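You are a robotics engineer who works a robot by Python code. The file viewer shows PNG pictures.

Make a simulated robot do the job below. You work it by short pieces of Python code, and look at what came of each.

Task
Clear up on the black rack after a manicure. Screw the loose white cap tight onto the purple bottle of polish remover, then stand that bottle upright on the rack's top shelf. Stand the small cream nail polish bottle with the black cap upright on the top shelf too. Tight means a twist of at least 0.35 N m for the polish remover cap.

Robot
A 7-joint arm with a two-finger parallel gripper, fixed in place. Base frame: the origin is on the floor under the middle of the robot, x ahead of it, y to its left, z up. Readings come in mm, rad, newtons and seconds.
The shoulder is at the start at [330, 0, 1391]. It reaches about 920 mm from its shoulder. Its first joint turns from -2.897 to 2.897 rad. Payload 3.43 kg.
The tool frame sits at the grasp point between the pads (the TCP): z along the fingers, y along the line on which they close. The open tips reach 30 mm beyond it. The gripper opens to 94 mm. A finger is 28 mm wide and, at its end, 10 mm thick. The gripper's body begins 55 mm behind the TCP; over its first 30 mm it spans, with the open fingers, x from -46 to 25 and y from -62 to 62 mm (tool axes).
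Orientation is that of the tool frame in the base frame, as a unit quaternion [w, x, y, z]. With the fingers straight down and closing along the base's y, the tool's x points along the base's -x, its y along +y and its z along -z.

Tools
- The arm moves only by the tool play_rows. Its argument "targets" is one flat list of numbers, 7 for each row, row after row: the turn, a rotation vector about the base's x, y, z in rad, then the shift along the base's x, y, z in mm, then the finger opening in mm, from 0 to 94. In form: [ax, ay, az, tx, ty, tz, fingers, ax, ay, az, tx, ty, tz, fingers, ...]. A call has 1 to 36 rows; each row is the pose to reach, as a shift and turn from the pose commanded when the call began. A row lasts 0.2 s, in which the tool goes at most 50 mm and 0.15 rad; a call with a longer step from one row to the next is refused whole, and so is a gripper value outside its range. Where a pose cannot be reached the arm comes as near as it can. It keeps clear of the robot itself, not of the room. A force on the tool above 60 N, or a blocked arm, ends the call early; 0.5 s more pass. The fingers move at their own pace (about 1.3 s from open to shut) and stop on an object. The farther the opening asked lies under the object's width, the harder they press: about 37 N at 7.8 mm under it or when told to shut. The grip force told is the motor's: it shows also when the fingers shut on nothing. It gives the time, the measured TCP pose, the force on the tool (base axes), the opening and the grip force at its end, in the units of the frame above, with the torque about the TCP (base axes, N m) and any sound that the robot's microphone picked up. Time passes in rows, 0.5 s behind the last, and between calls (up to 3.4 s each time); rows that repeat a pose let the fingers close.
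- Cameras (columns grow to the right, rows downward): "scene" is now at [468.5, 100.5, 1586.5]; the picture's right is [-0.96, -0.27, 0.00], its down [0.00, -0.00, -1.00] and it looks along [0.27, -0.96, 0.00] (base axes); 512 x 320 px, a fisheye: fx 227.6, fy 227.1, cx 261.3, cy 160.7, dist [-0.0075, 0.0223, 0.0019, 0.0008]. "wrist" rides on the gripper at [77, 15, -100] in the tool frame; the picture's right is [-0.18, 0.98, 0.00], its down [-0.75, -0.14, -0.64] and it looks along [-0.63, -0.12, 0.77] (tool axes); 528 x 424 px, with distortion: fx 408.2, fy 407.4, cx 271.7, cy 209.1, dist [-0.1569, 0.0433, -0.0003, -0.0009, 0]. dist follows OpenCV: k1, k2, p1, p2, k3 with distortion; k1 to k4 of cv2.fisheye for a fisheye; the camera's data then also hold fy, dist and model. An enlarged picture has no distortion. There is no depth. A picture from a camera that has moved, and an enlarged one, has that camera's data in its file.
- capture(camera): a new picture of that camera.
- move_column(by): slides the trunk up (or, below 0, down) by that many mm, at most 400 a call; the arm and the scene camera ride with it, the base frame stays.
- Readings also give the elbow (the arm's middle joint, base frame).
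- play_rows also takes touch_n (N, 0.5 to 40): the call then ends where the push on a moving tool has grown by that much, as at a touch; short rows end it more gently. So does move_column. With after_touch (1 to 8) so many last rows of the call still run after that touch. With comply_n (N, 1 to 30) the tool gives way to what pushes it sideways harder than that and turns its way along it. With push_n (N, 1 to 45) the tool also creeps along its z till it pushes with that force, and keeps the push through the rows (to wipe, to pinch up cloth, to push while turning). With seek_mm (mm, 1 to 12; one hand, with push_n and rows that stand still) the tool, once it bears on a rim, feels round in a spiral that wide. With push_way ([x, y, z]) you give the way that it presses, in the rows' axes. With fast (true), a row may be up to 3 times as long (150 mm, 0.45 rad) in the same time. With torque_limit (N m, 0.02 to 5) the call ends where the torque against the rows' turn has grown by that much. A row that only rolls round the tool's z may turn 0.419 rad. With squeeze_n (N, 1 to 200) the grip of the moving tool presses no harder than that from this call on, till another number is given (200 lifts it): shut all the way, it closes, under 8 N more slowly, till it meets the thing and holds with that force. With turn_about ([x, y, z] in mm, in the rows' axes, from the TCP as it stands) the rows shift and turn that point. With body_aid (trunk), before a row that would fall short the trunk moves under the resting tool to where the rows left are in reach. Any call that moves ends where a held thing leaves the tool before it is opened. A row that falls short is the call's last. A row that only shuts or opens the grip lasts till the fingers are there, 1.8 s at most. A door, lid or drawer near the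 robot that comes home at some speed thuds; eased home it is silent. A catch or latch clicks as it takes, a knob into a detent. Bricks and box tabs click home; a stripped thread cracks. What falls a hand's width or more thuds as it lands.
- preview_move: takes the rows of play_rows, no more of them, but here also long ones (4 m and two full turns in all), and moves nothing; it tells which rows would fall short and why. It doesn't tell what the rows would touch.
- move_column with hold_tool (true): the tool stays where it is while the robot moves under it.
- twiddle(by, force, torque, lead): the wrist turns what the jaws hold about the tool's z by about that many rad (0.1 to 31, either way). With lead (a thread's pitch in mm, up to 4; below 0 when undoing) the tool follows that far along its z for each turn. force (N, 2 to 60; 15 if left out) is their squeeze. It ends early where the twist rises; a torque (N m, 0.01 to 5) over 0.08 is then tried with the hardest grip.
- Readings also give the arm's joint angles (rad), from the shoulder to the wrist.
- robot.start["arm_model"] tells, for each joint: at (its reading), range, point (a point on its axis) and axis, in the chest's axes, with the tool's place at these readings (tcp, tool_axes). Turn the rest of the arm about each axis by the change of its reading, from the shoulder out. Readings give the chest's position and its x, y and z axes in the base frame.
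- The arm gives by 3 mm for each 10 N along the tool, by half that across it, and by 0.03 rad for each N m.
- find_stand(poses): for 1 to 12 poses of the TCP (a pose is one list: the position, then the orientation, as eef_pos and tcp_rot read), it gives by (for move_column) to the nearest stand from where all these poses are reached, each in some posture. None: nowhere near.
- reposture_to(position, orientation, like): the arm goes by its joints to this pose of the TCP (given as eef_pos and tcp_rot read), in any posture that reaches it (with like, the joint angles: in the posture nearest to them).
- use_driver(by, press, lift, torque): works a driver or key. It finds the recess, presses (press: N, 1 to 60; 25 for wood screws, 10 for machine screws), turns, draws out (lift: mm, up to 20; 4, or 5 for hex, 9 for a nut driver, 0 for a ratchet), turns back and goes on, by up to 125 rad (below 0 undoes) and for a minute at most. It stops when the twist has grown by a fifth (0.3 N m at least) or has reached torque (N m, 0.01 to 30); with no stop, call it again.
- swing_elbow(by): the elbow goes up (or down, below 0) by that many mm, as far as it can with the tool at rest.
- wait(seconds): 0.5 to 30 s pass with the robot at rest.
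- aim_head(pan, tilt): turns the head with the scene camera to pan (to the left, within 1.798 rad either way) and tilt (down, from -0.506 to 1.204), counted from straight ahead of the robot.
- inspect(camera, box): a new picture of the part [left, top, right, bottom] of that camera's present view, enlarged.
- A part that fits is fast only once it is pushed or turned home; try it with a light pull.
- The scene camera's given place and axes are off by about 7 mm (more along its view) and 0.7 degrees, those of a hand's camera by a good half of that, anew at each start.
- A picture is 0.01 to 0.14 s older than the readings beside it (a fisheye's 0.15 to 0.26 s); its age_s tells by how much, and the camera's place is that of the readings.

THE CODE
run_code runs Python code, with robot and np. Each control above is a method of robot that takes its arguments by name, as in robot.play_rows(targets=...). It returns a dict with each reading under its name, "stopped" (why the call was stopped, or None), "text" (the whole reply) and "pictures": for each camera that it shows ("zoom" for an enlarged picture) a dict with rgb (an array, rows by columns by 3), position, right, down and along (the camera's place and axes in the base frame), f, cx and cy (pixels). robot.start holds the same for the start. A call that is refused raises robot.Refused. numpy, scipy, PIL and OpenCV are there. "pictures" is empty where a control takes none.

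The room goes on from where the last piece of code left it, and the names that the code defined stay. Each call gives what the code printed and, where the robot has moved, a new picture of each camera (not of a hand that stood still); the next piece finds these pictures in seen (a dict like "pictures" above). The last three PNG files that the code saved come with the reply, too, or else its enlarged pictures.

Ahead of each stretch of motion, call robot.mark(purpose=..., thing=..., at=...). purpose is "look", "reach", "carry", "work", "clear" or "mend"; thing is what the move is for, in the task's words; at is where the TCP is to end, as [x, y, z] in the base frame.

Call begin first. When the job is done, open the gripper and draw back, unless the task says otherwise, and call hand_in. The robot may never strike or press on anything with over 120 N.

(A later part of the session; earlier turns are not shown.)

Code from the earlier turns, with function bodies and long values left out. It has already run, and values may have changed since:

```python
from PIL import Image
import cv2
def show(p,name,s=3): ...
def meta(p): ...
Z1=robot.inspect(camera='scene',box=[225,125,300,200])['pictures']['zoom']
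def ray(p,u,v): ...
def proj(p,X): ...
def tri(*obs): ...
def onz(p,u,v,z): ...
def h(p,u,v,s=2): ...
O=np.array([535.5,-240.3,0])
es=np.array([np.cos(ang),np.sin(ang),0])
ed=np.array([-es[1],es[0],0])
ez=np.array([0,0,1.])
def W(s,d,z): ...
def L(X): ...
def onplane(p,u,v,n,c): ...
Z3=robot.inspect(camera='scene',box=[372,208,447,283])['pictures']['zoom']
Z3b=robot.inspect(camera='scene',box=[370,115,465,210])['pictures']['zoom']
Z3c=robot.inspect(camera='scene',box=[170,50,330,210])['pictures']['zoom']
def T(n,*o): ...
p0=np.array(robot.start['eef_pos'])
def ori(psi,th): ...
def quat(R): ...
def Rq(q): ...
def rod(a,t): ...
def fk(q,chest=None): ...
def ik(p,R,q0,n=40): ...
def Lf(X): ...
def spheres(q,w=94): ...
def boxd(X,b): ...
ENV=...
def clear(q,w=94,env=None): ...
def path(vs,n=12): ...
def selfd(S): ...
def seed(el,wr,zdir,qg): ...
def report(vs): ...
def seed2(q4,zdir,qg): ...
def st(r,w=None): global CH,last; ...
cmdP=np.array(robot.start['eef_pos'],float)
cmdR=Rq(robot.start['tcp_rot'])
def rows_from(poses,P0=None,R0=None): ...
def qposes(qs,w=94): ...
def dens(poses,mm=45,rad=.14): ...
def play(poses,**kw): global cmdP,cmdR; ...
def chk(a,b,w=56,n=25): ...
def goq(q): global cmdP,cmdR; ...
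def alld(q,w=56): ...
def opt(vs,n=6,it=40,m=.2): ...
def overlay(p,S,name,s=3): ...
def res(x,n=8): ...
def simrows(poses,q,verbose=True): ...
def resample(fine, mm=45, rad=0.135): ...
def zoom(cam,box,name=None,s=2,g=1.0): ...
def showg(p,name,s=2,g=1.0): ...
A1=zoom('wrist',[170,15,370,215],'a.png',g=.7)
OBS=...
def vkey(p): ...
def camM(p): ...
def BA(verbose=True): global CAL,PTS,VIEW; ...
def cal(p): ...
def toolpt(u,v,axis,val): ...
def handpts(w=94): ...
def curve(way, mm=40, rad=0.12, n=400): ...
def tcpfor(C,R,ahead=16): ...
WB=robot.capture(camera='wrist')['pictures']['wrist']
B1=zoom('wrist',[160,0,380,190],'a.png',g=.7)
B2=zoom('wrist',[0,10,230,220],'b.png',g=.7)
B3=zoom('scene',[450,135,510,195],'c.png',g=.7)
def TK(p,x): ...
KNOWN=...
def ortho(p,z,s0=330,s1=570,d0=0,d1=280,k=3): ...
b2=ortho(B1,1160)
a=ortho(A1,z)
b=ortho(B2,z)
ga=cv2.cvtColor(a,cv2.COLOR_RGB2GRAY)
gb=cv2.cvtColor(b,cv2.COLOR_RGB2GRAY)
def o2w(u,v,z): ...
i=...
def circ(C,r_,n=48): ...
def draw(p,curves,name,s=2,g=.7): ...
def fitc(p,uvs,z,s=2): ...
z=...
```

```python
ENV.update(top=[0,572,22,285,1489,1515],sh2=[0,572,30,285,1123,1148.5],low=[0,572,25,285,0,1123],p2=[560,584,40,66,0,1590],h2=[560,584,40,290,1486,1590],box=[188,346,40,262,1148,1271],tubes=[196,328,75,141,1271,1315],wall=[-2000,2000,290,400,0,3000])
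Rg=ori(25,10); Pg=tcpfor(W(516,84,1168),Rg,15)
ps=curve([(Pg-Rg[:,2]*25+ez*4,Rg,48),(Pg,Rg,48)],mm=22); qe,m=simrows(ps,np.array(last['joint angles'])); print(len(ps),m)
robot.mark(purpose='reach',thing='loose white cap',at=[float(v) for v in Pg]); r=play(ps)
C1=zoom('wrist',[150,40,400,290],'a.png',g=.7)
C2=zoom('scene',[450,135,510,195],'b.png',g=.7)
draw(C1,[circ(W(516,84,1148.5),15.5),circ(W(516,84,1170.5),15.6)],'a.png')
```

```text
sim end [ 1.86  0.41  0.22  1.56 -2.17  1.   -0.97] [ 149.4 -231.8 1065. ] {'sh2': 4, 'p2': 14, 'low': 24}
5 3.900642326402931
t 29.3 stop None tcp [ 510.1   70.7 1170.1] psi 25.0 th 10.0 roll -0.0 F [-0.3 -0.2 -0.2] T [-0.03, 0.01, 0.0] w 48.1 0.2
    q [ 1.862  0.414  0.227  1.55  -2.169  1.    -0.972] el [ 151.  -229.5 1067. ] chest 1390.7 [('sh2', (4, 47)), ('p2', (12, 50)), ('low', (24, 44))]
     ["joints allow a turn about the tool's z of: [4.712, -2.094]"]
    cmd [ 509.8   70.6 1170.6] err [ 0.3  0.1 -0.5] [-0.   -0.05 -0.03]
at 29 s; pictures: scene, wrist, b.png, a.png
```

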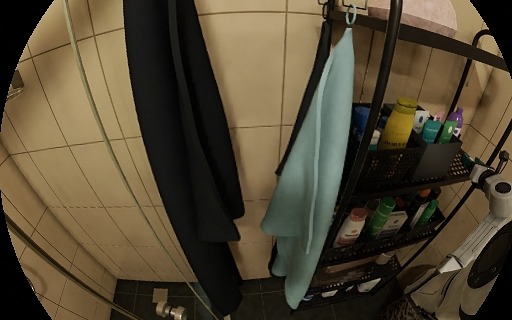

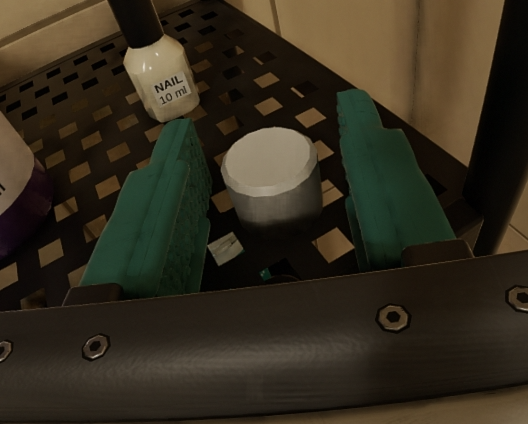

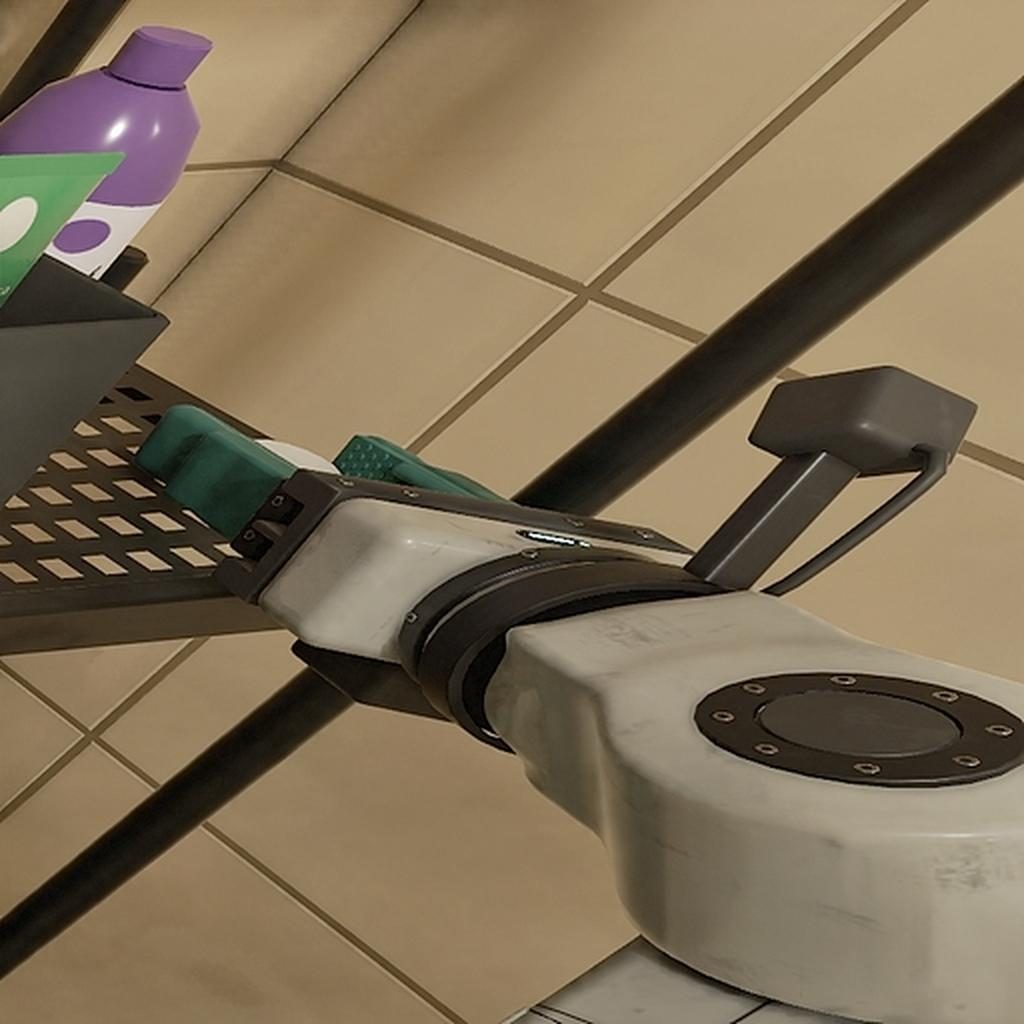

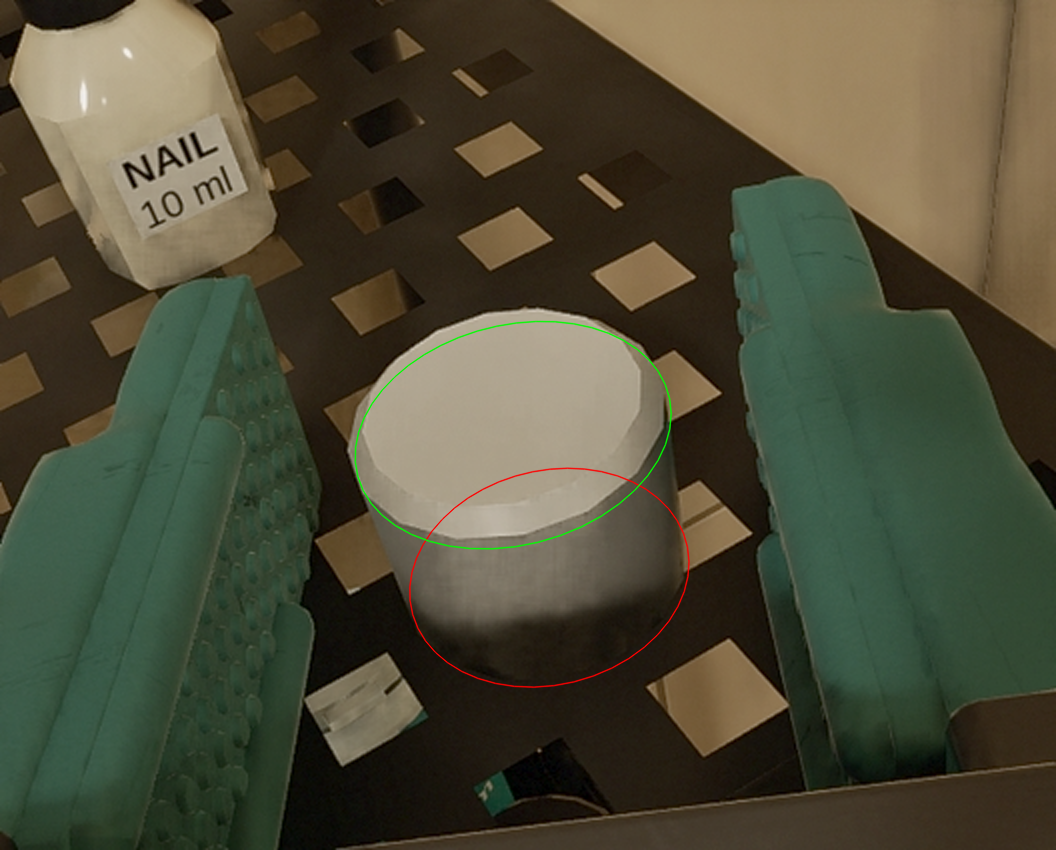

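```python
r=play([(cmdP,cmdR,0)],squeeze_n=25)
D1=zoom('wrist',[150,40,400,290],'a.png',g=.7)
NK=W(410,150,1324.6)
for th,zz in ((10,24),(10,4),(25,2)):
    q=np.array([1.9,.7,.2,1.8,-2.2,1.6,-.5]); print(th)
    for psi in list(range(0,-50,-10))+list(range(-30,111,10)):
        R=ori(psi,th); q,e=ik(tcpfor(NK+ez*zz,R,16),R,q); print(' ',psi,q.round(2),round(e,3),L(fk(q)[2][3]),clear(q,40)[:3])
```

```text
6] [('top', (13, 84)), ('tubes', (53, 27)), ('box', (72, 13))]
  -20 [ 1.84  0.86  0.15  1.33 -1.87  1.65 -0.97] 0.0 [ 252.5 -161.3 1177.2] [('top', (13, 84)), ('p2', (56, 12)), ('tubes', (56, 13))]
  -30 [ 1.86  0.95  0.14  1.13 -1.79  1.76 -1.09] 0.0 [ 269.2 -155.1 1204.7] [('top', (13, 84)), ('p2', (31, 12)), ('tubes', (56, 13))]
  -40 [ 1.87  1.05  0.11  0.91 -1.74  1.88 -1.22] 0.0 [ 285.5 -148.4 1239.1] [('p2', (5, 82)), ('top', (13, 84)), ('h2', (51, 84))]
  -30 [ 1.86  0.95  0.13  1.13 -1.79  1.76 -1.09] 0.0 [ 269.6 -156.  1204.7] [('top', (13, 84)), ('p2', (31, 12)), ('tubes', (56, 13))]
  -20 [ 1.85  0.86  0.14  1.33 -1.86  1.64 -0.97] 0.0 [ 253.5 -163.1 1177. ] [('top', (13, 84)), ('p2', (56, 12)), ('tubes', (56, 13))]
  -10 [ 1.84  0.78  0.14  1.5  -1.96  1.54 -0.84] 0.0 [ 237.3 -169.4 1154.5] [('top', (13, 84)), ('tubes', (53, 27)), ('box', (72, 13))]
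  0 [ 1.83  0.72  0.13  1.66 -2.09  1.44 -0.72] 0.0 [ 221.7 -174.2 1136.3] [('top', (13, 84)), ('tubes', (40, 27)), ('box', (62, 44))]
  10 [ 1.81  0.67  0.12  1.79 -2.25  1.36 -0.58] 0.0 [ 206.8 -176.8 1122.2] [('top', (13, 84)), ('tubes', (30, 27)), ('box', (53, 44))]
  20 [ 1.78  0.62  0.11  1.91 -2.45  1.31 -0.43] 0.0 [ 192.9 -176.1 1111.9] [('top', (13, 84)), ('tubes', (24, 27)), ('box', (48, 44))]
  30 [ 1.73  0.6   0.09  2.01 -2.68  1.29 -0.28] 0.0 [ 179.8 -171.2 1105.2] [('tubes', (11, 44)), ('top', (13, 84)), ('box', (48, 44))]
  40 [ 1.77  0.59 -0.05  2.09 -2.86  1.29 -0.07] 0.054 [ 182.2 -175.9 1104.5] [('tubes', (7, 44)), ('top', (11, 84)), ('box', (50, 77))]
  50 [ 2.27  0.89 -0.82  2.12 -2.86  1.4   0.59] 0.161 [ 288.  -251.  1177.5] [('tubes', (-1, 77)), ('top', (19, 84)), ('yellow', (37, 83))]
  60 [ 2.36  1.61 -1.43  2.02 -2.86  1.57  1.46] 0.007 [ 358.1 -264.3 1410.4] [('top', (-3, 12)), ('tubes', (3, 77)), ('yellow', (16, 83))]
  70 [ 2.25  1.65 -1.47  1.94 -2.86  1.76  1.54] 0.0 [ 349.3 -225.1 1425.3] [('top', (-4, 12)), ('yellow', (2, 83)), ('tubes', (4, 44))]
  80 [ 2.15  1.67 -1.49  1.83 -2.86  1.92  1.58] 0.0 [ 337.6 -188.8 1429.2] [('yellow', (-6, 83)), ('top', (-4, 12)), ('tubes', (4, 43))]
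  90 [ 2.03  1.75 -1.59  1.68 -2.75  2.01  1.7 ] 0.011 [ 317.5 -152.3 1457.5] [('top', (-8, 9)), ('tubes', (3, 78)), ('yellow', (9, 83))]
  100 [ 1.89  1.9  -1.83  1.47 -2.48  2.01  1.89] 0.005 [ 280.9 -112.6 1502.7] [('top', (-38, 8)), ('bag', (-13, 8)), ('tubes', (5, 78))]
  110 [ 1.75  1.96 -2.03  1.26 -2.27  2.01  1.97] 0.002 [ 246.9  -78.1 1517. ] [('top', (-56, 7)), ('bag', (-27, 7)), ('wall', (3, 12))]
10
  0 [ 1.8   0.68  0.17  1.65 -2.09  1.43 -0.76] 0.0 [ 210.2 -175.3 1125.8] [('top', (33, 84)), ('tubes', (33, 27)), ('box', (48, 44))]
  -10 [ 1.83  0.75  0.16  1.5  -1.96  1.53 -0.88] 0.0 [ 228.  -171.1 1144.1] [('top', (33, 84)), ('tubes', (47, 27)), ('box', (55, 27))]
  -20 [ 1.85  0.83  0.15  1.33 -1.86  1.64 -1.  ] 0.0 [ 246.1 -165.5 1166.7] [('top', (33, 84)), ('tubes', (52, 13)), ('box', (56, 13))]
  -30 [ 1.86  0.92  0.13  1.13 -1.79  1.76 -1.12] 0.0 [ 264.2 -158.8 1194.3] [('p2', (32, 12)), ('top', (33, 84)), ('tubes', (52, 13))]
  -40 [ 1.87  1.02  0.11  0.9  -1.75  1.87 -1.26] 0.0 [ 281.8 -151.5 1228.9] [('p2', (5, 82)), ('top', (33, 84)), ('tubes', (53, 13))]
  -30 [ 1.86  0.92  0.13  1.13 -1.79  1.75 -1.12] 0.0 [ 264.6 -159.6 1194.3] [('p2', (32, 12)), ('top', (33, 84)), ('tubes', (52, 13))]
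  -20 [ 1.85  0.83  0.14  1.33 -1.86  1.63 -1.  ] 0.0 [ 247.  -167.2 1166.6] [('top', (33, 84)), ('tubes', (52, 13)), ('box', (56, 13))]
  -10 [ 1.84  0.75  0.14  1.5  -1.95  1.52 -0.88] 0.0 [ 229.6 -173.9 1144. ] [('top', (33, 84)), ('tubes', (47, 27)), ('box', (55, 27))]
  0 [ 1.83  0.68  0.14  1.65 -2.08  1.42 -0.75] 0.0 [ 212.6 -179.2 1125.7] [('top', (33, 84)), ('tubes', (33, 27)), ('box', (48, 44))]
  10 [ 1.8   0.62  0.13  1.79 -2.24  1.33 -0.62] 0.0 [ 196.5 -182.3 1111.5] [('tubes', (20, 27)), ('top', (33, 84)), ('box', (36, 44))]
  20 [ 1.77  0.58  0.12  1.91 -2.44  1.27 -0.46] 0.0 [ 181.6 -182.2 1101.1] [('tubes', (7, 33)), ('box', (29, 44)), ('top', (33, 84))]
  30 [ 1.72  0.55  0.11  2.01 -2.67  1.24 -0.31] 0.0 [ 167.8 -178.1 1094.2] [('tubes', (2, 27)), ('box', (28, 44)), ('top', (33, 84))]
  40 [ 1.73  0.54  0.01  2.09 -2.86  1.24 -0.11] 0.054 [ 164.3 -178.3 1092.1] [('tubes', (-13, 44)), ('box', (30, 77)), ('top', (31, 84))]
  50 [ 2.1   0.67 -0.56  2.14 -2.86  1.35  0.34] 0.241 [ 228.1 -222.3 1120.5] [('tubes', (-14, 77)), ('box', (28, 78)), ('top', (32, 84))]
  60 [ 2.35  1.63 -1.5   2.02 -2.86  1.56  1.53] 0.024 [ 357.6 -262.  1413.8] [('tubes', (-19, 44)), ('yellow', (11, 83)), ('top', (16, 12))]
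  70 [ 2.24  1.67 -1.54  1.94 -2.86  1.74  1.6 ] 0.0 [ 348.2 -221.8 1427.8] [('tubes', (-16, 43)), ('yellow', (-3, 83)), ('top', (16, 11))]
  80 [ 2.14  1.66 -1.54  1.83 -2.86  1.91  1.63] 0.0 [ 337.  -186.2 1425.9] [('tubes', (-16, 77)), ('yellow', (-13, 83)), ('top', (16, 12))]
  90 [ 2.03  1.73 -1.62  1.68 -2.77  2.01  1.73] 0.01 [ 318.4 -149.9 1446.2] [('tubes', (-17, 78)), ('yellow', (4, 83)), ('top', (6, 8))]
  100 [ 1.88  1.87 -1.85  1.47 -2.49  2.01  1.92] 0.006 [ 282.8 -109.  1490.5] [('top', (-25, 7)), ('tubes', (0, 78)), ('bag', (2, 8))]
  110 [ 1.74  1.93 -2.04  1.26 -2.29  2.01  2.  ] 0.002 [ 249.3  -74.5 1504.6] [('top', (-50, 7)), ('bag', (-21, 7)), ('tubes', (1, 61))]
25
  0 [ 1.85  0.8   0.08  1.63 -2.25  1.65 -0.64] 0.0 [ 241.2 -167.9 1159.6] [('top', (10, 84)), ('tubes', (39, 27)), ('box', (54, 13))]
  -10 [ 1.87  0.86  0.09  1.49 -2.13  1.71 -0.78] 0.0 [ 254.2 -165.6 1176.2] [('top', (10, 84)), ('tubes', (52, 27)), ('box', (53, 13))]
  -20 [ 1.88  0.92  0.08  1.33 -2.04  1.79 -0.92] 0.0 [ 267.5 -161.7 1196.8] [('top', (10, 84)), ('p2', (51, 12)), ('tubes', (52, 13))]
  -30 [ 1.89  1.    0.07  1.14 -1.97  1.87 -1.07] 0.0 [ 280.8 -156.4 1222.2] [('top', (10, 84)), ('p2', (27, 12)), ('tubes', (52, 14))]
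  -40 [ 1.89  1.09  0.05  0.93 -1.93  1.96 -1.23] 0.0 [ 293.5 -150.2 1253.6] [('p2', (4, 83)), ('top', (10, 84)), ('h2', (38, 83))]
  -30 [ 1.89  1.    0.06  1.14 -1.97  1.87 -1.07] 0.0 [ 281.2 -157.2 1222.2] [('top', (10, 84)), ('p2', (27, 12)), ('tubes', (52, 14))]
  -20 [ 1.89  0.92  0.07  1.33 -2.03  1.78 -0.92] 0.0 [ 268.6 -163.4 1196.9] [('top', (10, 84)), ('p2', (51, 12)), ('tubes', (52, 13))]
  -10 [ 1.88  0.86  0.06  1.49 -2.12  1.7  -0.78] 0.0 [ 255.9 -168.5 1176.3] [('top', (10, 84)), ('tubes', (52, 27)), ('box', (53, 13))]
  0 [ 1.87  0.8   0.05  1.63 -2.24  1.64 -0.63] 0.0 [ 243.8 -171.9 1159.9] [('top', (10, 84)), ('tubes', (39, 27)), ('box', (54, 13))]
  10 [ 1.86  0.76  0.04  1.76 -2.38  1.59 -0.48] 0.0 [ 232.4 -172.9 1147.4] [('top', (10, 84)), ('tubes', (29, 27)), ('box', (54, 13))]
  20 [ 1.84  0.73  0.01  1.87 -2.55  1.57 -0.33] 0.0 [ 222.  -171.  1138.5] [('top', (10, 84)), ('tubes', (23, 27)), ('box', (53, 44))]
  30 [ 1.8   0.71 -0.01  1.96 -2.74  1.57 -0.19] 0.0 [ 212.6 -165.7 1133.2] [('top', (10, 84)), ('tubes', (13, 44)), ('box', (52, 44))]
  40 [ 1.94  0.74 -0.27  2.01 -2.86  1.57  0.08] 0.011 [ 233.3 -184.6 1141.7] [('tubes', (9, 44)), ('top', (10, 84)), ('box', (52, 77))]
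  50 [ 2.23  0.99 -0.78  2.   -2.86  1.6   0.58] 0.006 [ 304.8 -235.3 1209.3] [('top', (7, 12)), ('tubes', (8, 43)), ('bag', (51, 83))]
  60 [ 2.27  1.22 -1.03  1.96 -2.86  1.7   0.95] 0.0 [ 337.3 -238.6 1281.6] [('top', (-21, 12)), ('tubes', (8, 77)), ('bag', (12, 12))]
  70 [ 2.22  1.36 -1.14  1.89 -2.86  1.83  1.17] 0.0 [ 343.2 -217.2 1327.6] [('top', (-27, 12)), ('bag', (-6, 12)), ('tubes', (8, 44))]
  80 [ 2.14  1.44 -1.21  1.79 -2.86  1.96  1.31] 0.0 [ 338.1 -189.2 1355.8] [('top', (-30, 12)), ('bag', (-9, 12)), ('tubes', (8, 43))]
  90 [ 2.07  1.6  -1.36  1.64 -2.71  2.01  1.54] 0.012 [ 328.5 -162.4 1409.4] [('top', (-32, 12)), ('bag', (-11, 12)), ('tubes', (8, 78))]
  100 [ 1.97  1.77 -1.58  1.45 -2.47  2.01  1.77] 0.004 [ 305.2 -132.  1463.8] [('top', (-30, 12)), ('bag', (-9, 12)), ('tubes', (9, 78))]
  110 [ 1.86  1.86 -1.75  1.25 -2.28  2.01  1.89] 0.001 [ 277.6 -101.3 1489.3] [('top', (-44, 8)), ('bag', (-9, 10)), ('wall', (19, 12))]
at 31 s; pictures: scene, wrist, a.png
```

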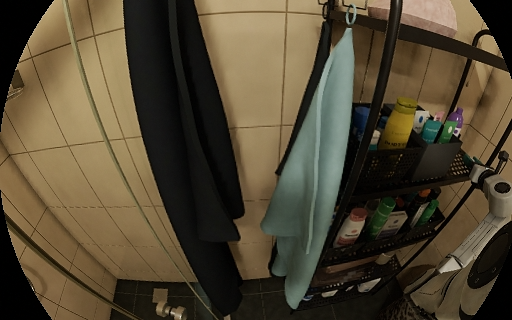

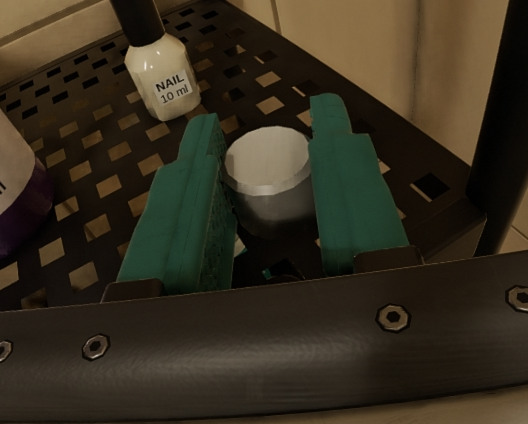

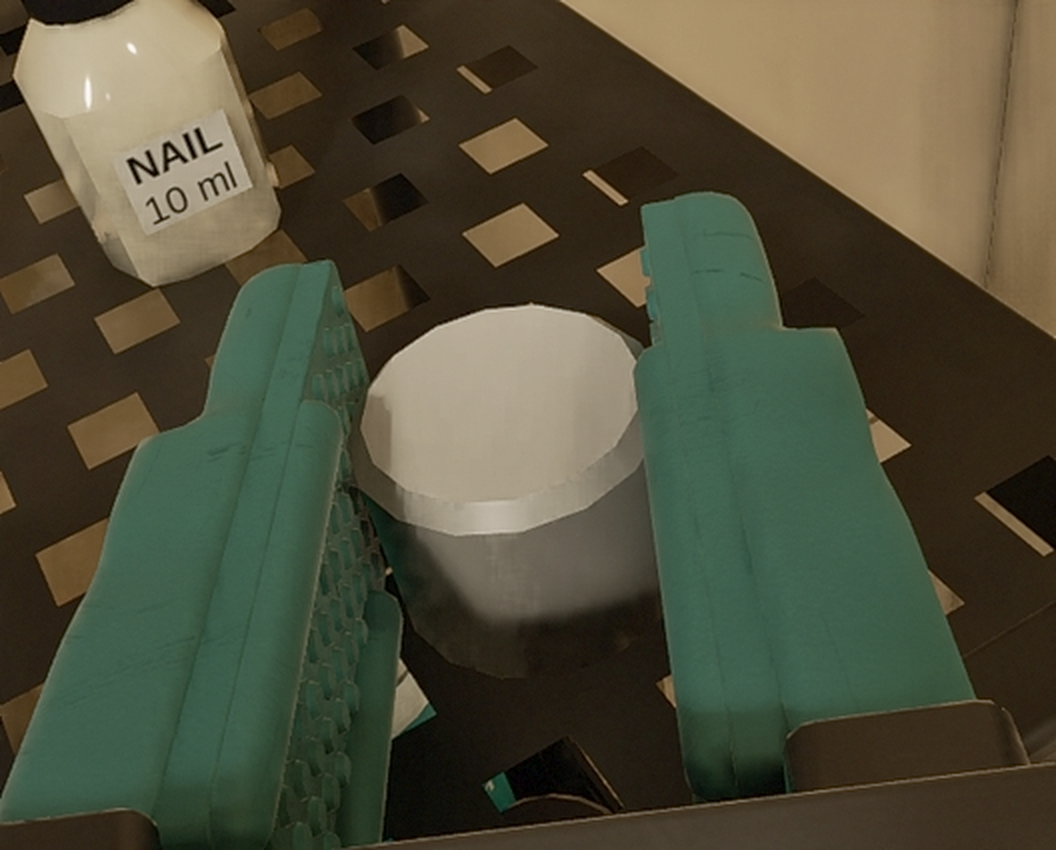

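```python
st(last)
print('top far',[L(onplane(*h(cal(Z3b),*u),ed,42)) for u in ((857,508),(853,572),(800,335))])
ENV['bottle']=[383,437,123,177,1148,1300]; names=list(ENV)+['head','boom','shoulder','column','hand-arm']
Rp=ori(-33,10); u=np.array([np.sin(np.radians(-33)),np.cos(np.radians(-33))])
Pp=tcpfor(W(410-60*u[0],150-60*u[1],1324.6+19),Rp,15)
ps=curve([(cmdP+ez*25-ed*5,ori(21,10),0),(W(480,66,1270),ori(-5,10),0),(Pp,Rp,0)],mm=35,rad=.12); qe,m=simrows([(a,b,30) for a,b,_ in ps],np.array(last['joint angles'])); print(len(ps),m,L(Pp))
if m>10:
    robot.mark(purpose='carry',thing='loose white cap',at=[float(v) for v in tcpfor(NK+ez*4,Rp,15)]); r=play(ps)
    WE=robot.capture(camera='wrist')['pictures']['wrist']; WE['cam']='wrist'
    E1=zoom('wrist',[140,20,400,250],'a.png',g=.7)
    E2=zoom('scene',[430,80,500,150],'b.png',g=.7)
```

```text
t 30.5 stop None tcp [ 509.8   71.6 1171.1] psi 25.1 th 9.9 roll 0.0 F [-0.6  0.3  0. ] T [0.03, 0.02, 0.02] w 30.0 21.2
    q [ 1.861  0.41   0.227  1.552 -2.169  0.997 -0.974] el [ 147.5 -230.1 1065.7] chest 1390.7 [('sh2', (3, 13)), ('p2', (22, 50)), ('low', (24, 44))]
     ['mean force: [0.06, 0.16, 0.24]', "joints allow a turn about the tool's z of: [4.712, -2.094]"]
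top far [array([ 568.7,   42. , 1514.2]), array([ 571.2,   42. , 1488.4]), array([ 518.3,   42. , 1582.3])]
sim end [ 1.96  0.99  0.12  1.02 -1.74  1.87 -1.17] [ 290.9 -180.5 1218.8] {'top': 19, 'p2': 16, 'bottle': 30}
9 16.097540191155684 [ 450.7   87.3 1346.2]
t 32.8 stop None tcp [ 451.    88.4 1345.8] psi -32.8 th 9.8 roll 0.1 F [-0.3  1.1 -0.1] T [0.01, 0.02, -0.01] w 30.0 21.3
    q [ 1.99   0.988  0.059  1.016 -1.691  1.843 -1.169] el [ 293.  -186.4 1218.1] chest 1391.7 [('p2', (17, 73)), ('top', (19, 84)), ('bottle', (33, 47))]
     ["joints allow a turn about the tool's z of: [4.189, -1.745]"]
    cmd [ 450.7   87.3 1346.2] err [ 0.3  1.1 -0.4] [-0.15 -0.17 -0.2 ]
at 33 s; pictures: scene, wrist, a.png, b.png
```

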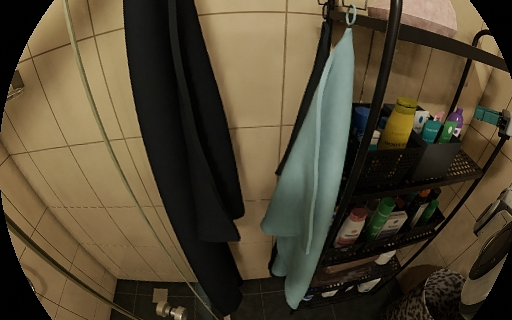

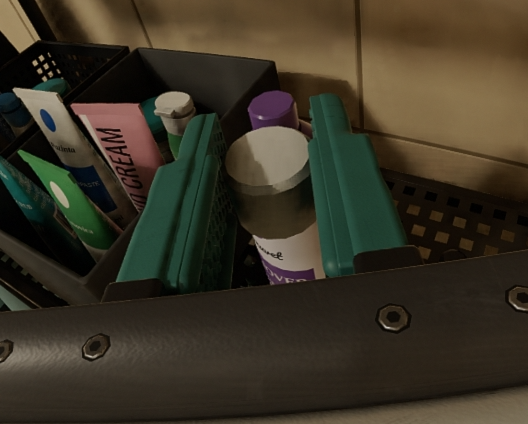

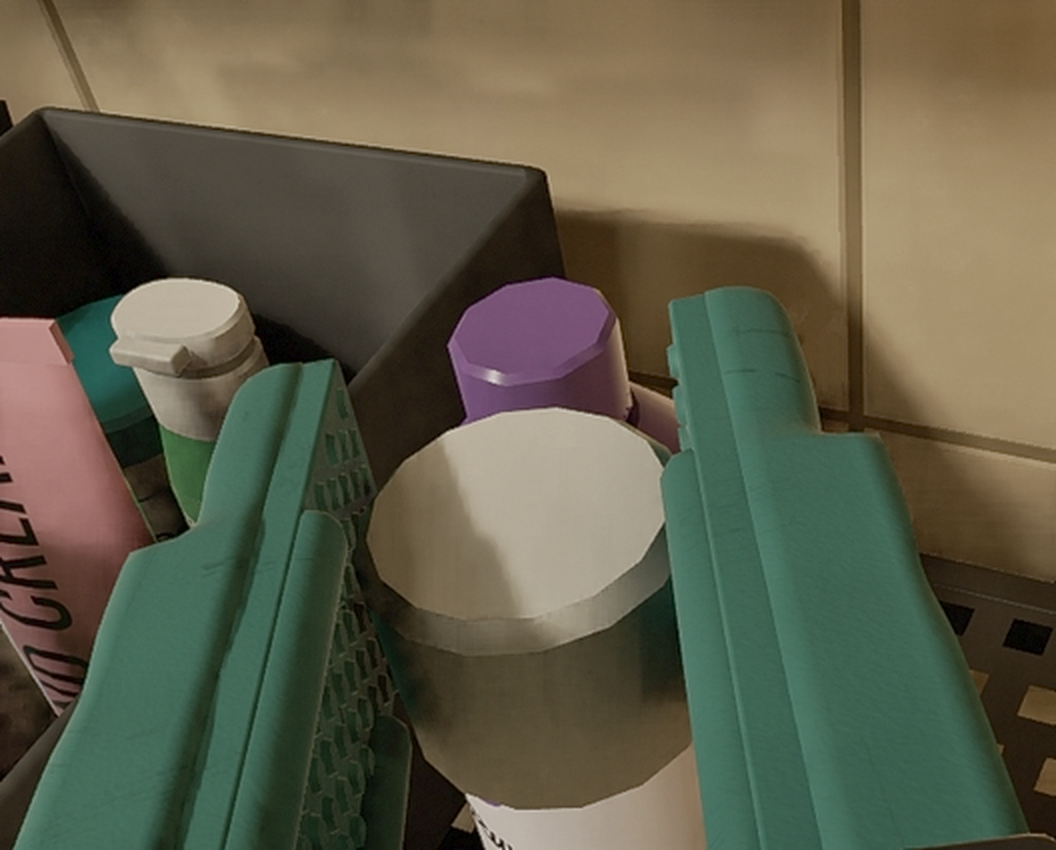

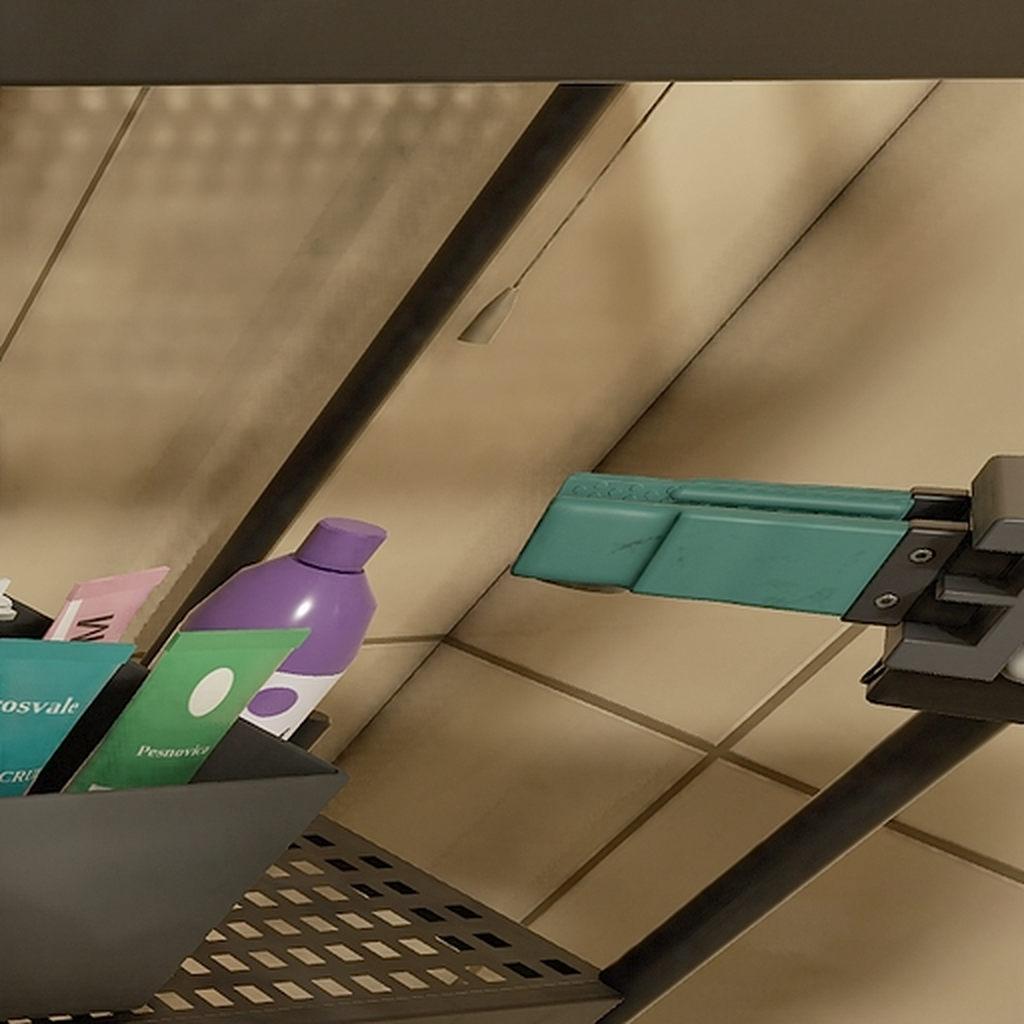

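```python
E3=zoom('wrist',[0,60,200,230],'b.png',g=.7)
neckuv=[(554,279),(597,290),(610,316),(595,349),(551,372),(498,373),(452,340),(470,307),(508,287)]
cN,rN=fitc(E1,neckuv,1324.6); print(cN,rN)
OBS['neck'].append((E1,*proj(cal(E1),W(*cN,1324.6))[0])); OBS['pinkR'].append(h(E1,54,319)); OBS['boxFB'].append(h(E1,541,169))
capuvC=[(362,433),(378,469),(415,496),(468,507),(527,500),(580,478),(621,442),(641,398),(640,358),(572,316),(526,308),(473,314),(420,340),(378,385)]
cC,rC=fitc(C1,capuvC,1171.5); print(cC,rC); OBS['cap'].append((C1,*proj(cal(C1),W(*cC,1171.5))[0]))
OBS['nl1']=[h(B1,424,358),h(C1,219,114)]; OBS['nl2']=[h(B1,440,421),h(C1,247,190)]; OBS['nl3']=[h(B1,352,463),h(C1,143,238)]
KNOWN+=[(TK(E1,[13,-15.5,29.5]),h(E1,335,359)),(TK(E1,[13,15.5,29.5]),h(E1,670,301))]
BA(False)
for n in ('neck','cap','pinkR','greenR','hole3','polish'): print(n,L(PTS[n]))
capuvE=[(367,535),(384,577),(423,607),(480,620),(540,617),(596,594),(639,556),(660,463),(604,416),(553,408),(501,413),(450,430),(404,460),(376,498)]
zc=L(PTS['cap'])[2]-1171.1+E1['tcp'][2]
cC,rC=fitc(E1,capuvE,zc); print('cap top',cC,rC,zc, 'in tool',E1['R'].T@(W(*cC,zc)-E1['tcp']))
for hh in (22,23,24): print(fitc(E1,[(420,760),(462,793),(515,808),(575,808),(632,790),(675,760)],zc-hh))
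cN,rN=fitc(E1,neckuv,PTS['neck'][2]); print('neck',cN,rN)
print('shoulder',L(onplane(*h(cal(Z1),355,290),ed,150-9)), L(onplane(*h(cal(A1),440,186),ed,150-11.5)))
```

```text
[408.  150.2] 10.23
[516.6  86.8] 13.99
cost 33.5 {'scene': array([-8.458,  0.403,  4.046,  0.018,  0.001, -0.003]), 'wrist': array([ 1.082,  1.449,  7.484, -0.002,  0.002, -0.004])} [1.533 1.316 1.097 0.002 0.002 0.002 0.396 0.389 0.694 0.002 0.002 0.002]
neck [ 409.9  149.8 1324.4]
cap [ 516.9   85.1 1171.3]
pinkR [ 324.9  140.  1313.9]
greenR [ 327.5   82.8 1314.1]
hole3 [ 349.6  151.8 1148.9]
polish [ 502.5  173.9 1218. ]
cap top [442.  101.3] 13.75 1346.0 in tool [ 2.874 -0.562 15.462]
(array([443. , 100.2]), np.float64(16.32))
(array([442.4, 100.9]), np.float64(16.47))
(array([441.8, 101.6]), np.float64(16.62))
neck [410.  149.6] 10.14
shoulder [ 399.2  141.  1311.1] [ 405.9  138.5 1310. ]
at 33 s; pictures: b.png
```

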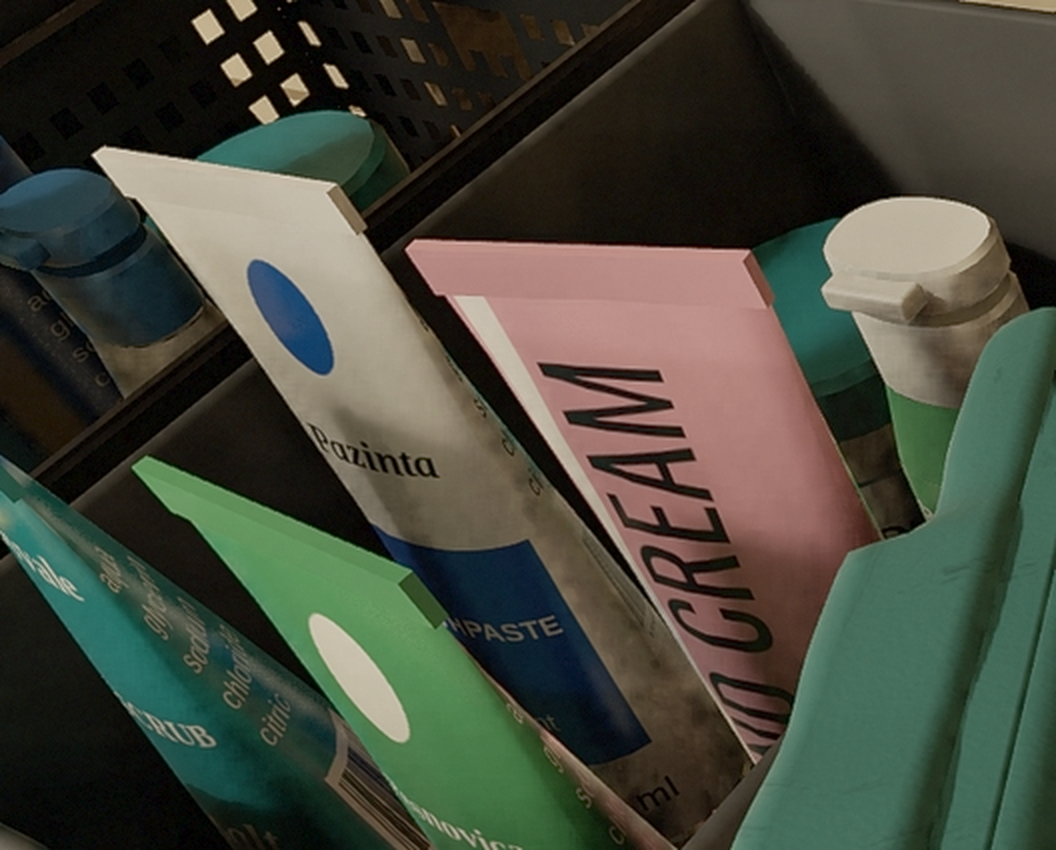

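```python
NK=W(410,149.7,1324.4); capT=np.array([2.87,-.4,15.46]); HC=22.5
def pose_cap(psi,ztop,th=10,off=None,C=None):
    R=ori(psi,th); C=(NK if C is None else C).copy(); C[2]=ztop; return C-R@(capT if off is None else off),R
Ph,Rh=pose_cap(-33,NK[2]+HC+5)
ps=curve([(cmdP+(Ph-cmdP)*.45+ez*3,Rh,0),(Ph,Rh,0)],mm=20); r=play(ps)
def capnow(off=None): return L(np.array(last['eef_pos'])+Rq(last['tcp_rot'])@(capT if off is None else off))
print(capnow())
F1=zoom('wrist',[140,60,400,290],'a.png',g=.7)
F2=zoom('scene',[440,90,485,135],'b.png',g=.7)
```

```text
t 33.8 stop None tcp [ 419.4  137.4 1351.4] psi -32.8 th 9.9 roll 0.1 F [-0.9 -0.4 -0.5] T [0.01, 0.01, 0.03] w 30.0 21.1
    q [ 1.943  0.977 -0.035  1.059 -1.655  1.724 -1.122] el [ 283.5 -168.5 1211.4] chest 1391.6 [('top', (13, 84)), ('p2', (24, 12)), ('bottle', (33, 47))]
     ["joints allow a turn about the tool's z of: [4.014, -1.745]"]
    cmd [ 418.9  136.7 1351.8] err [ 0.5  0.7 -0.4] [-0.14 -0.08 -0.21]
[ 410.5  150.4 1351.6]
at 34 s; pictures: scene, wrist, a.png, b.png
```

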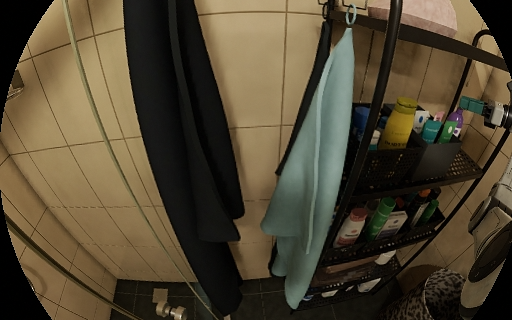

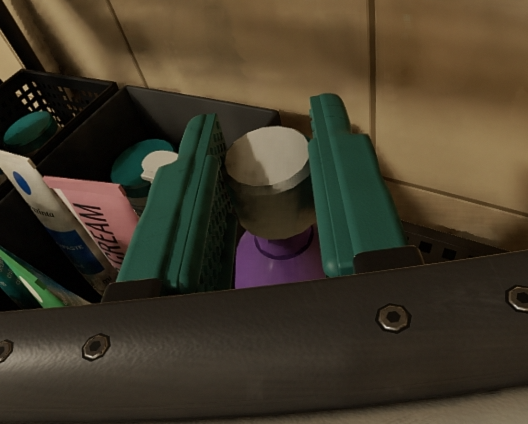

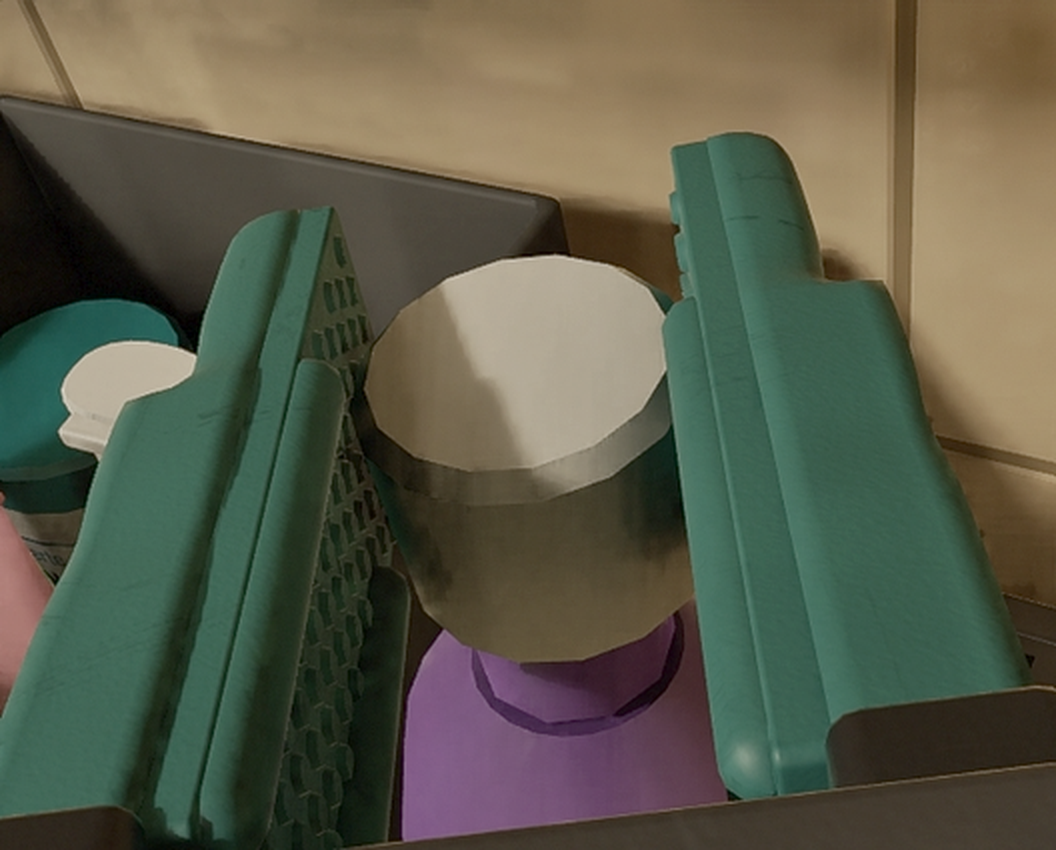

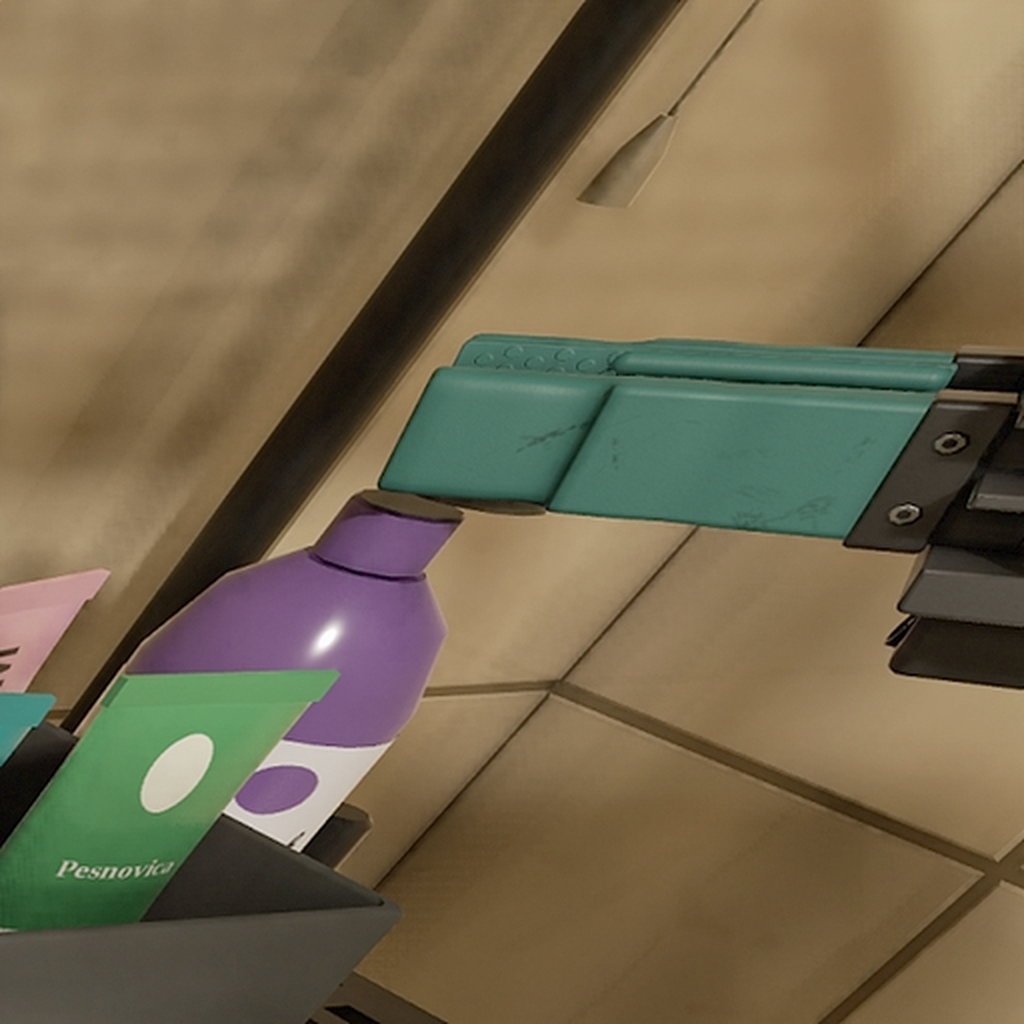

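```python
def fing(p,w=None):
    w=p['w'] if w is None else w; out=[]
    for y in (-w/2-10,w/2): out.append(np.array([TK(p,[x,y,z]) for x,z in ((14,-45),(14,30),(-14,30),(-14,-45))]))
    return out
Ct=TK(F2,capT)
cv_=[circ(NK,10.2),circ(Ct-ez*HC,15.6),circ(NK-ez*14.3,12.3),circ(Ct,13.8)]
draw(F2,cv_+fing(F2),'b.png'); draw(F1,cv_+fing(F1),'a.png')
Ce=TK(E2,capT); draw(E2,[circ(NK,10.2),circ(Ce-ez*HC,15.6)]+fing(E2),'c.png')
```

```text
at 34 s; pictures: b.png, a.png, c.png
```

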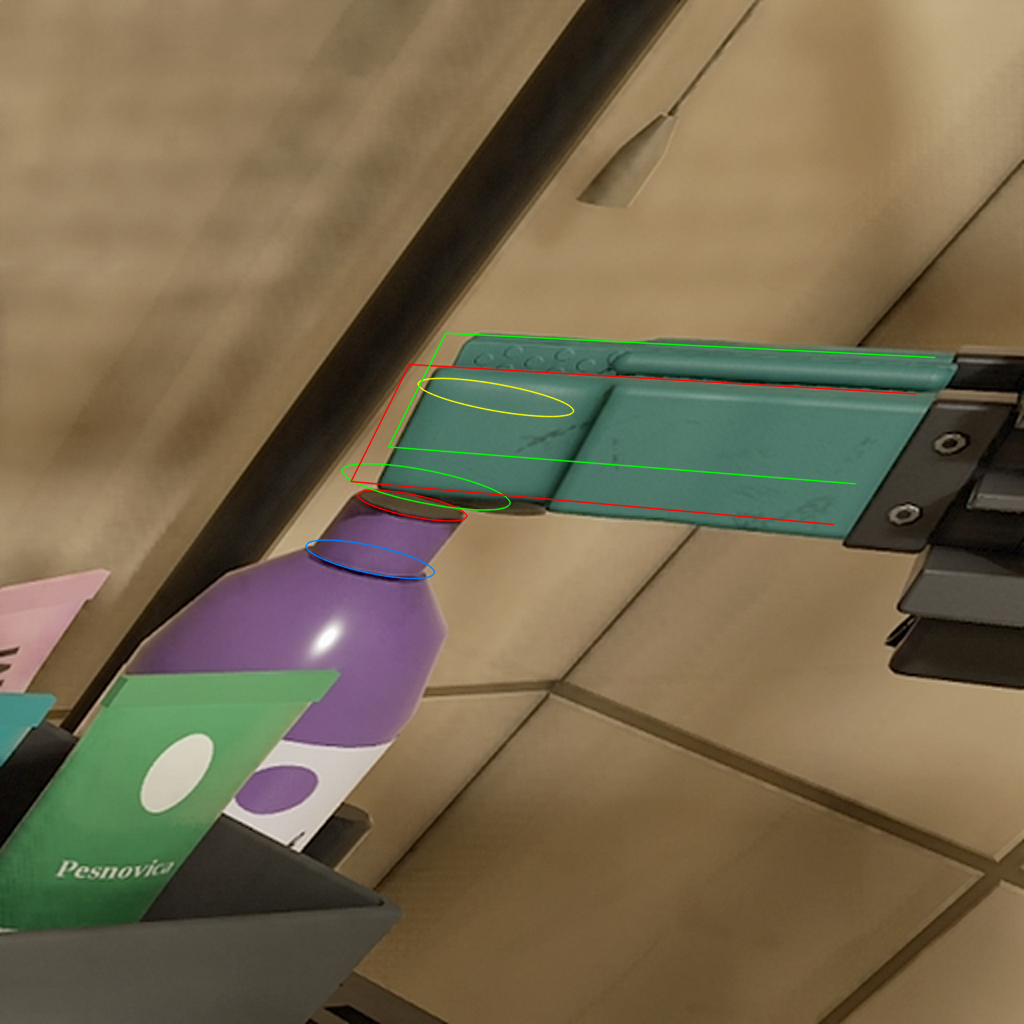

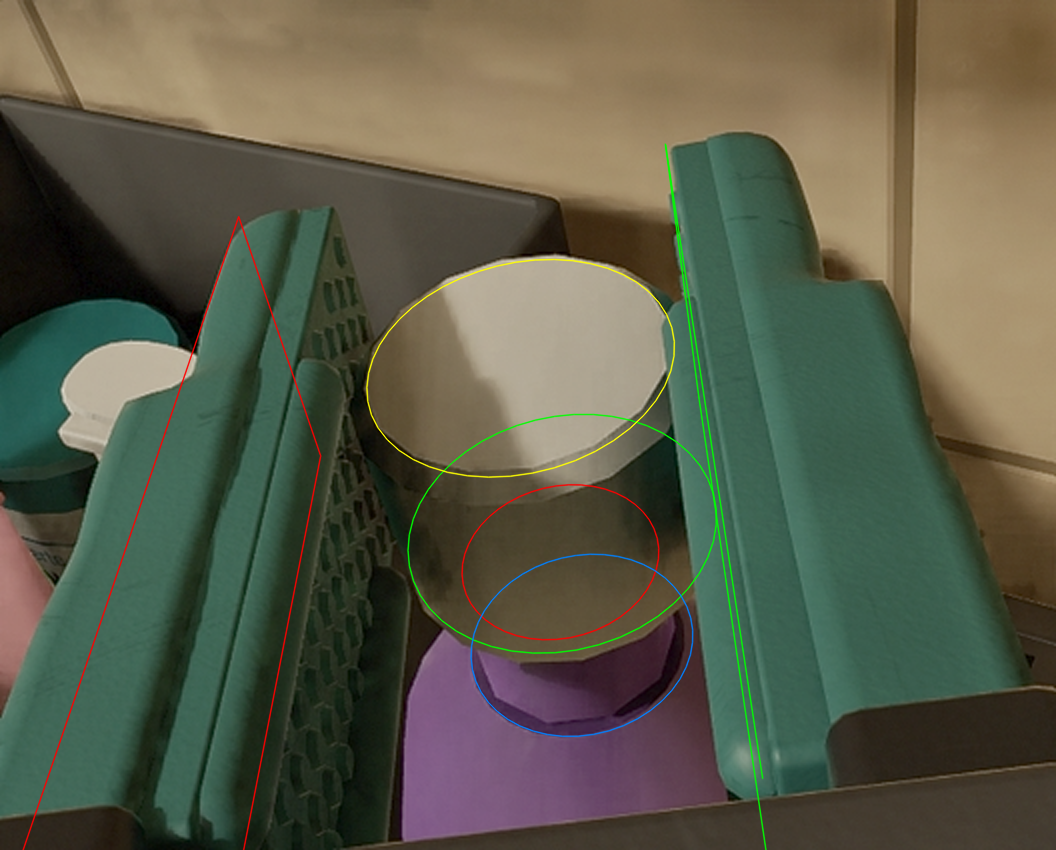

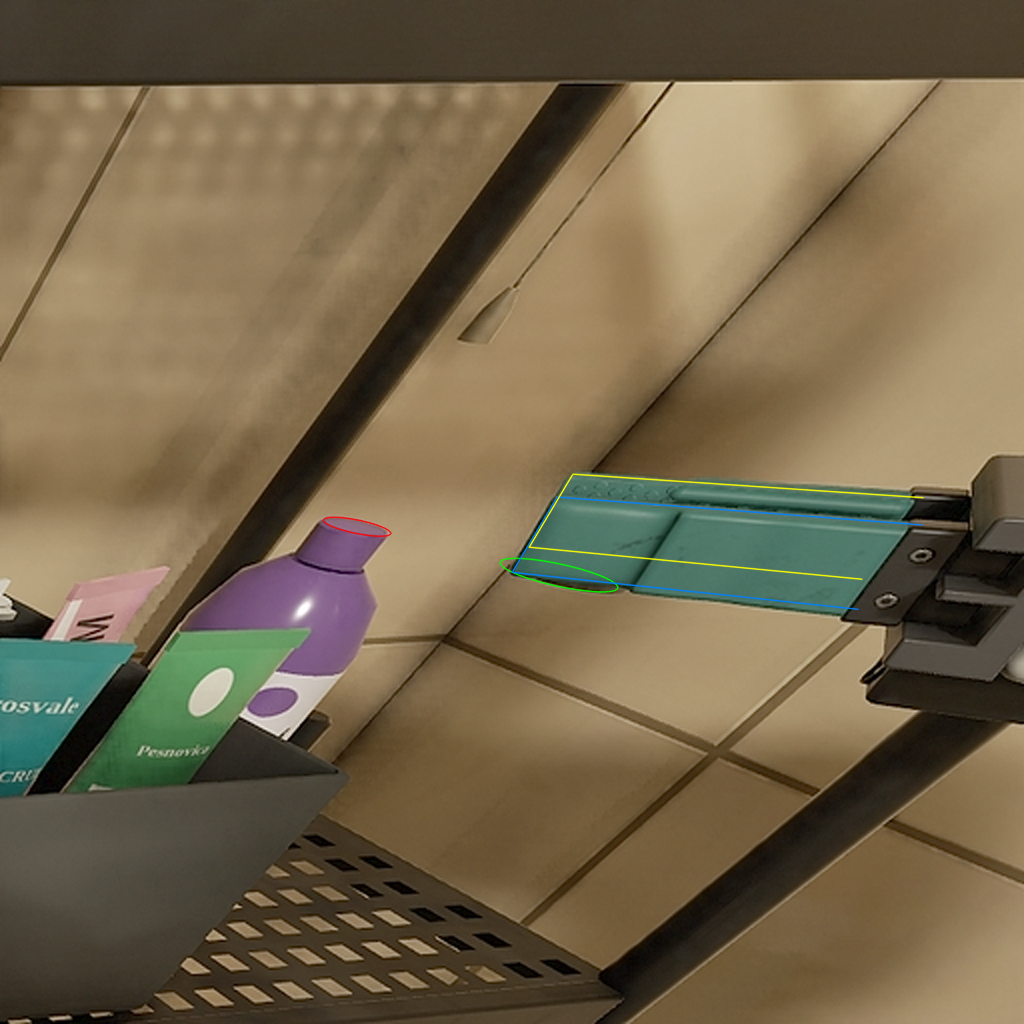

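```python
F2=zoom('scene',[440,90,485,135]); F1=zoom('wrist',[140,60,400,290])
draw(F2,cv_+fing(F2),'b.png'); draw(F1,cv_+fing(F1),'a.png'); print(F2['age_s'],F1['age_s'])
```

```text
0.205 0.042
at 34 s; pictures: b.png, a.png
```

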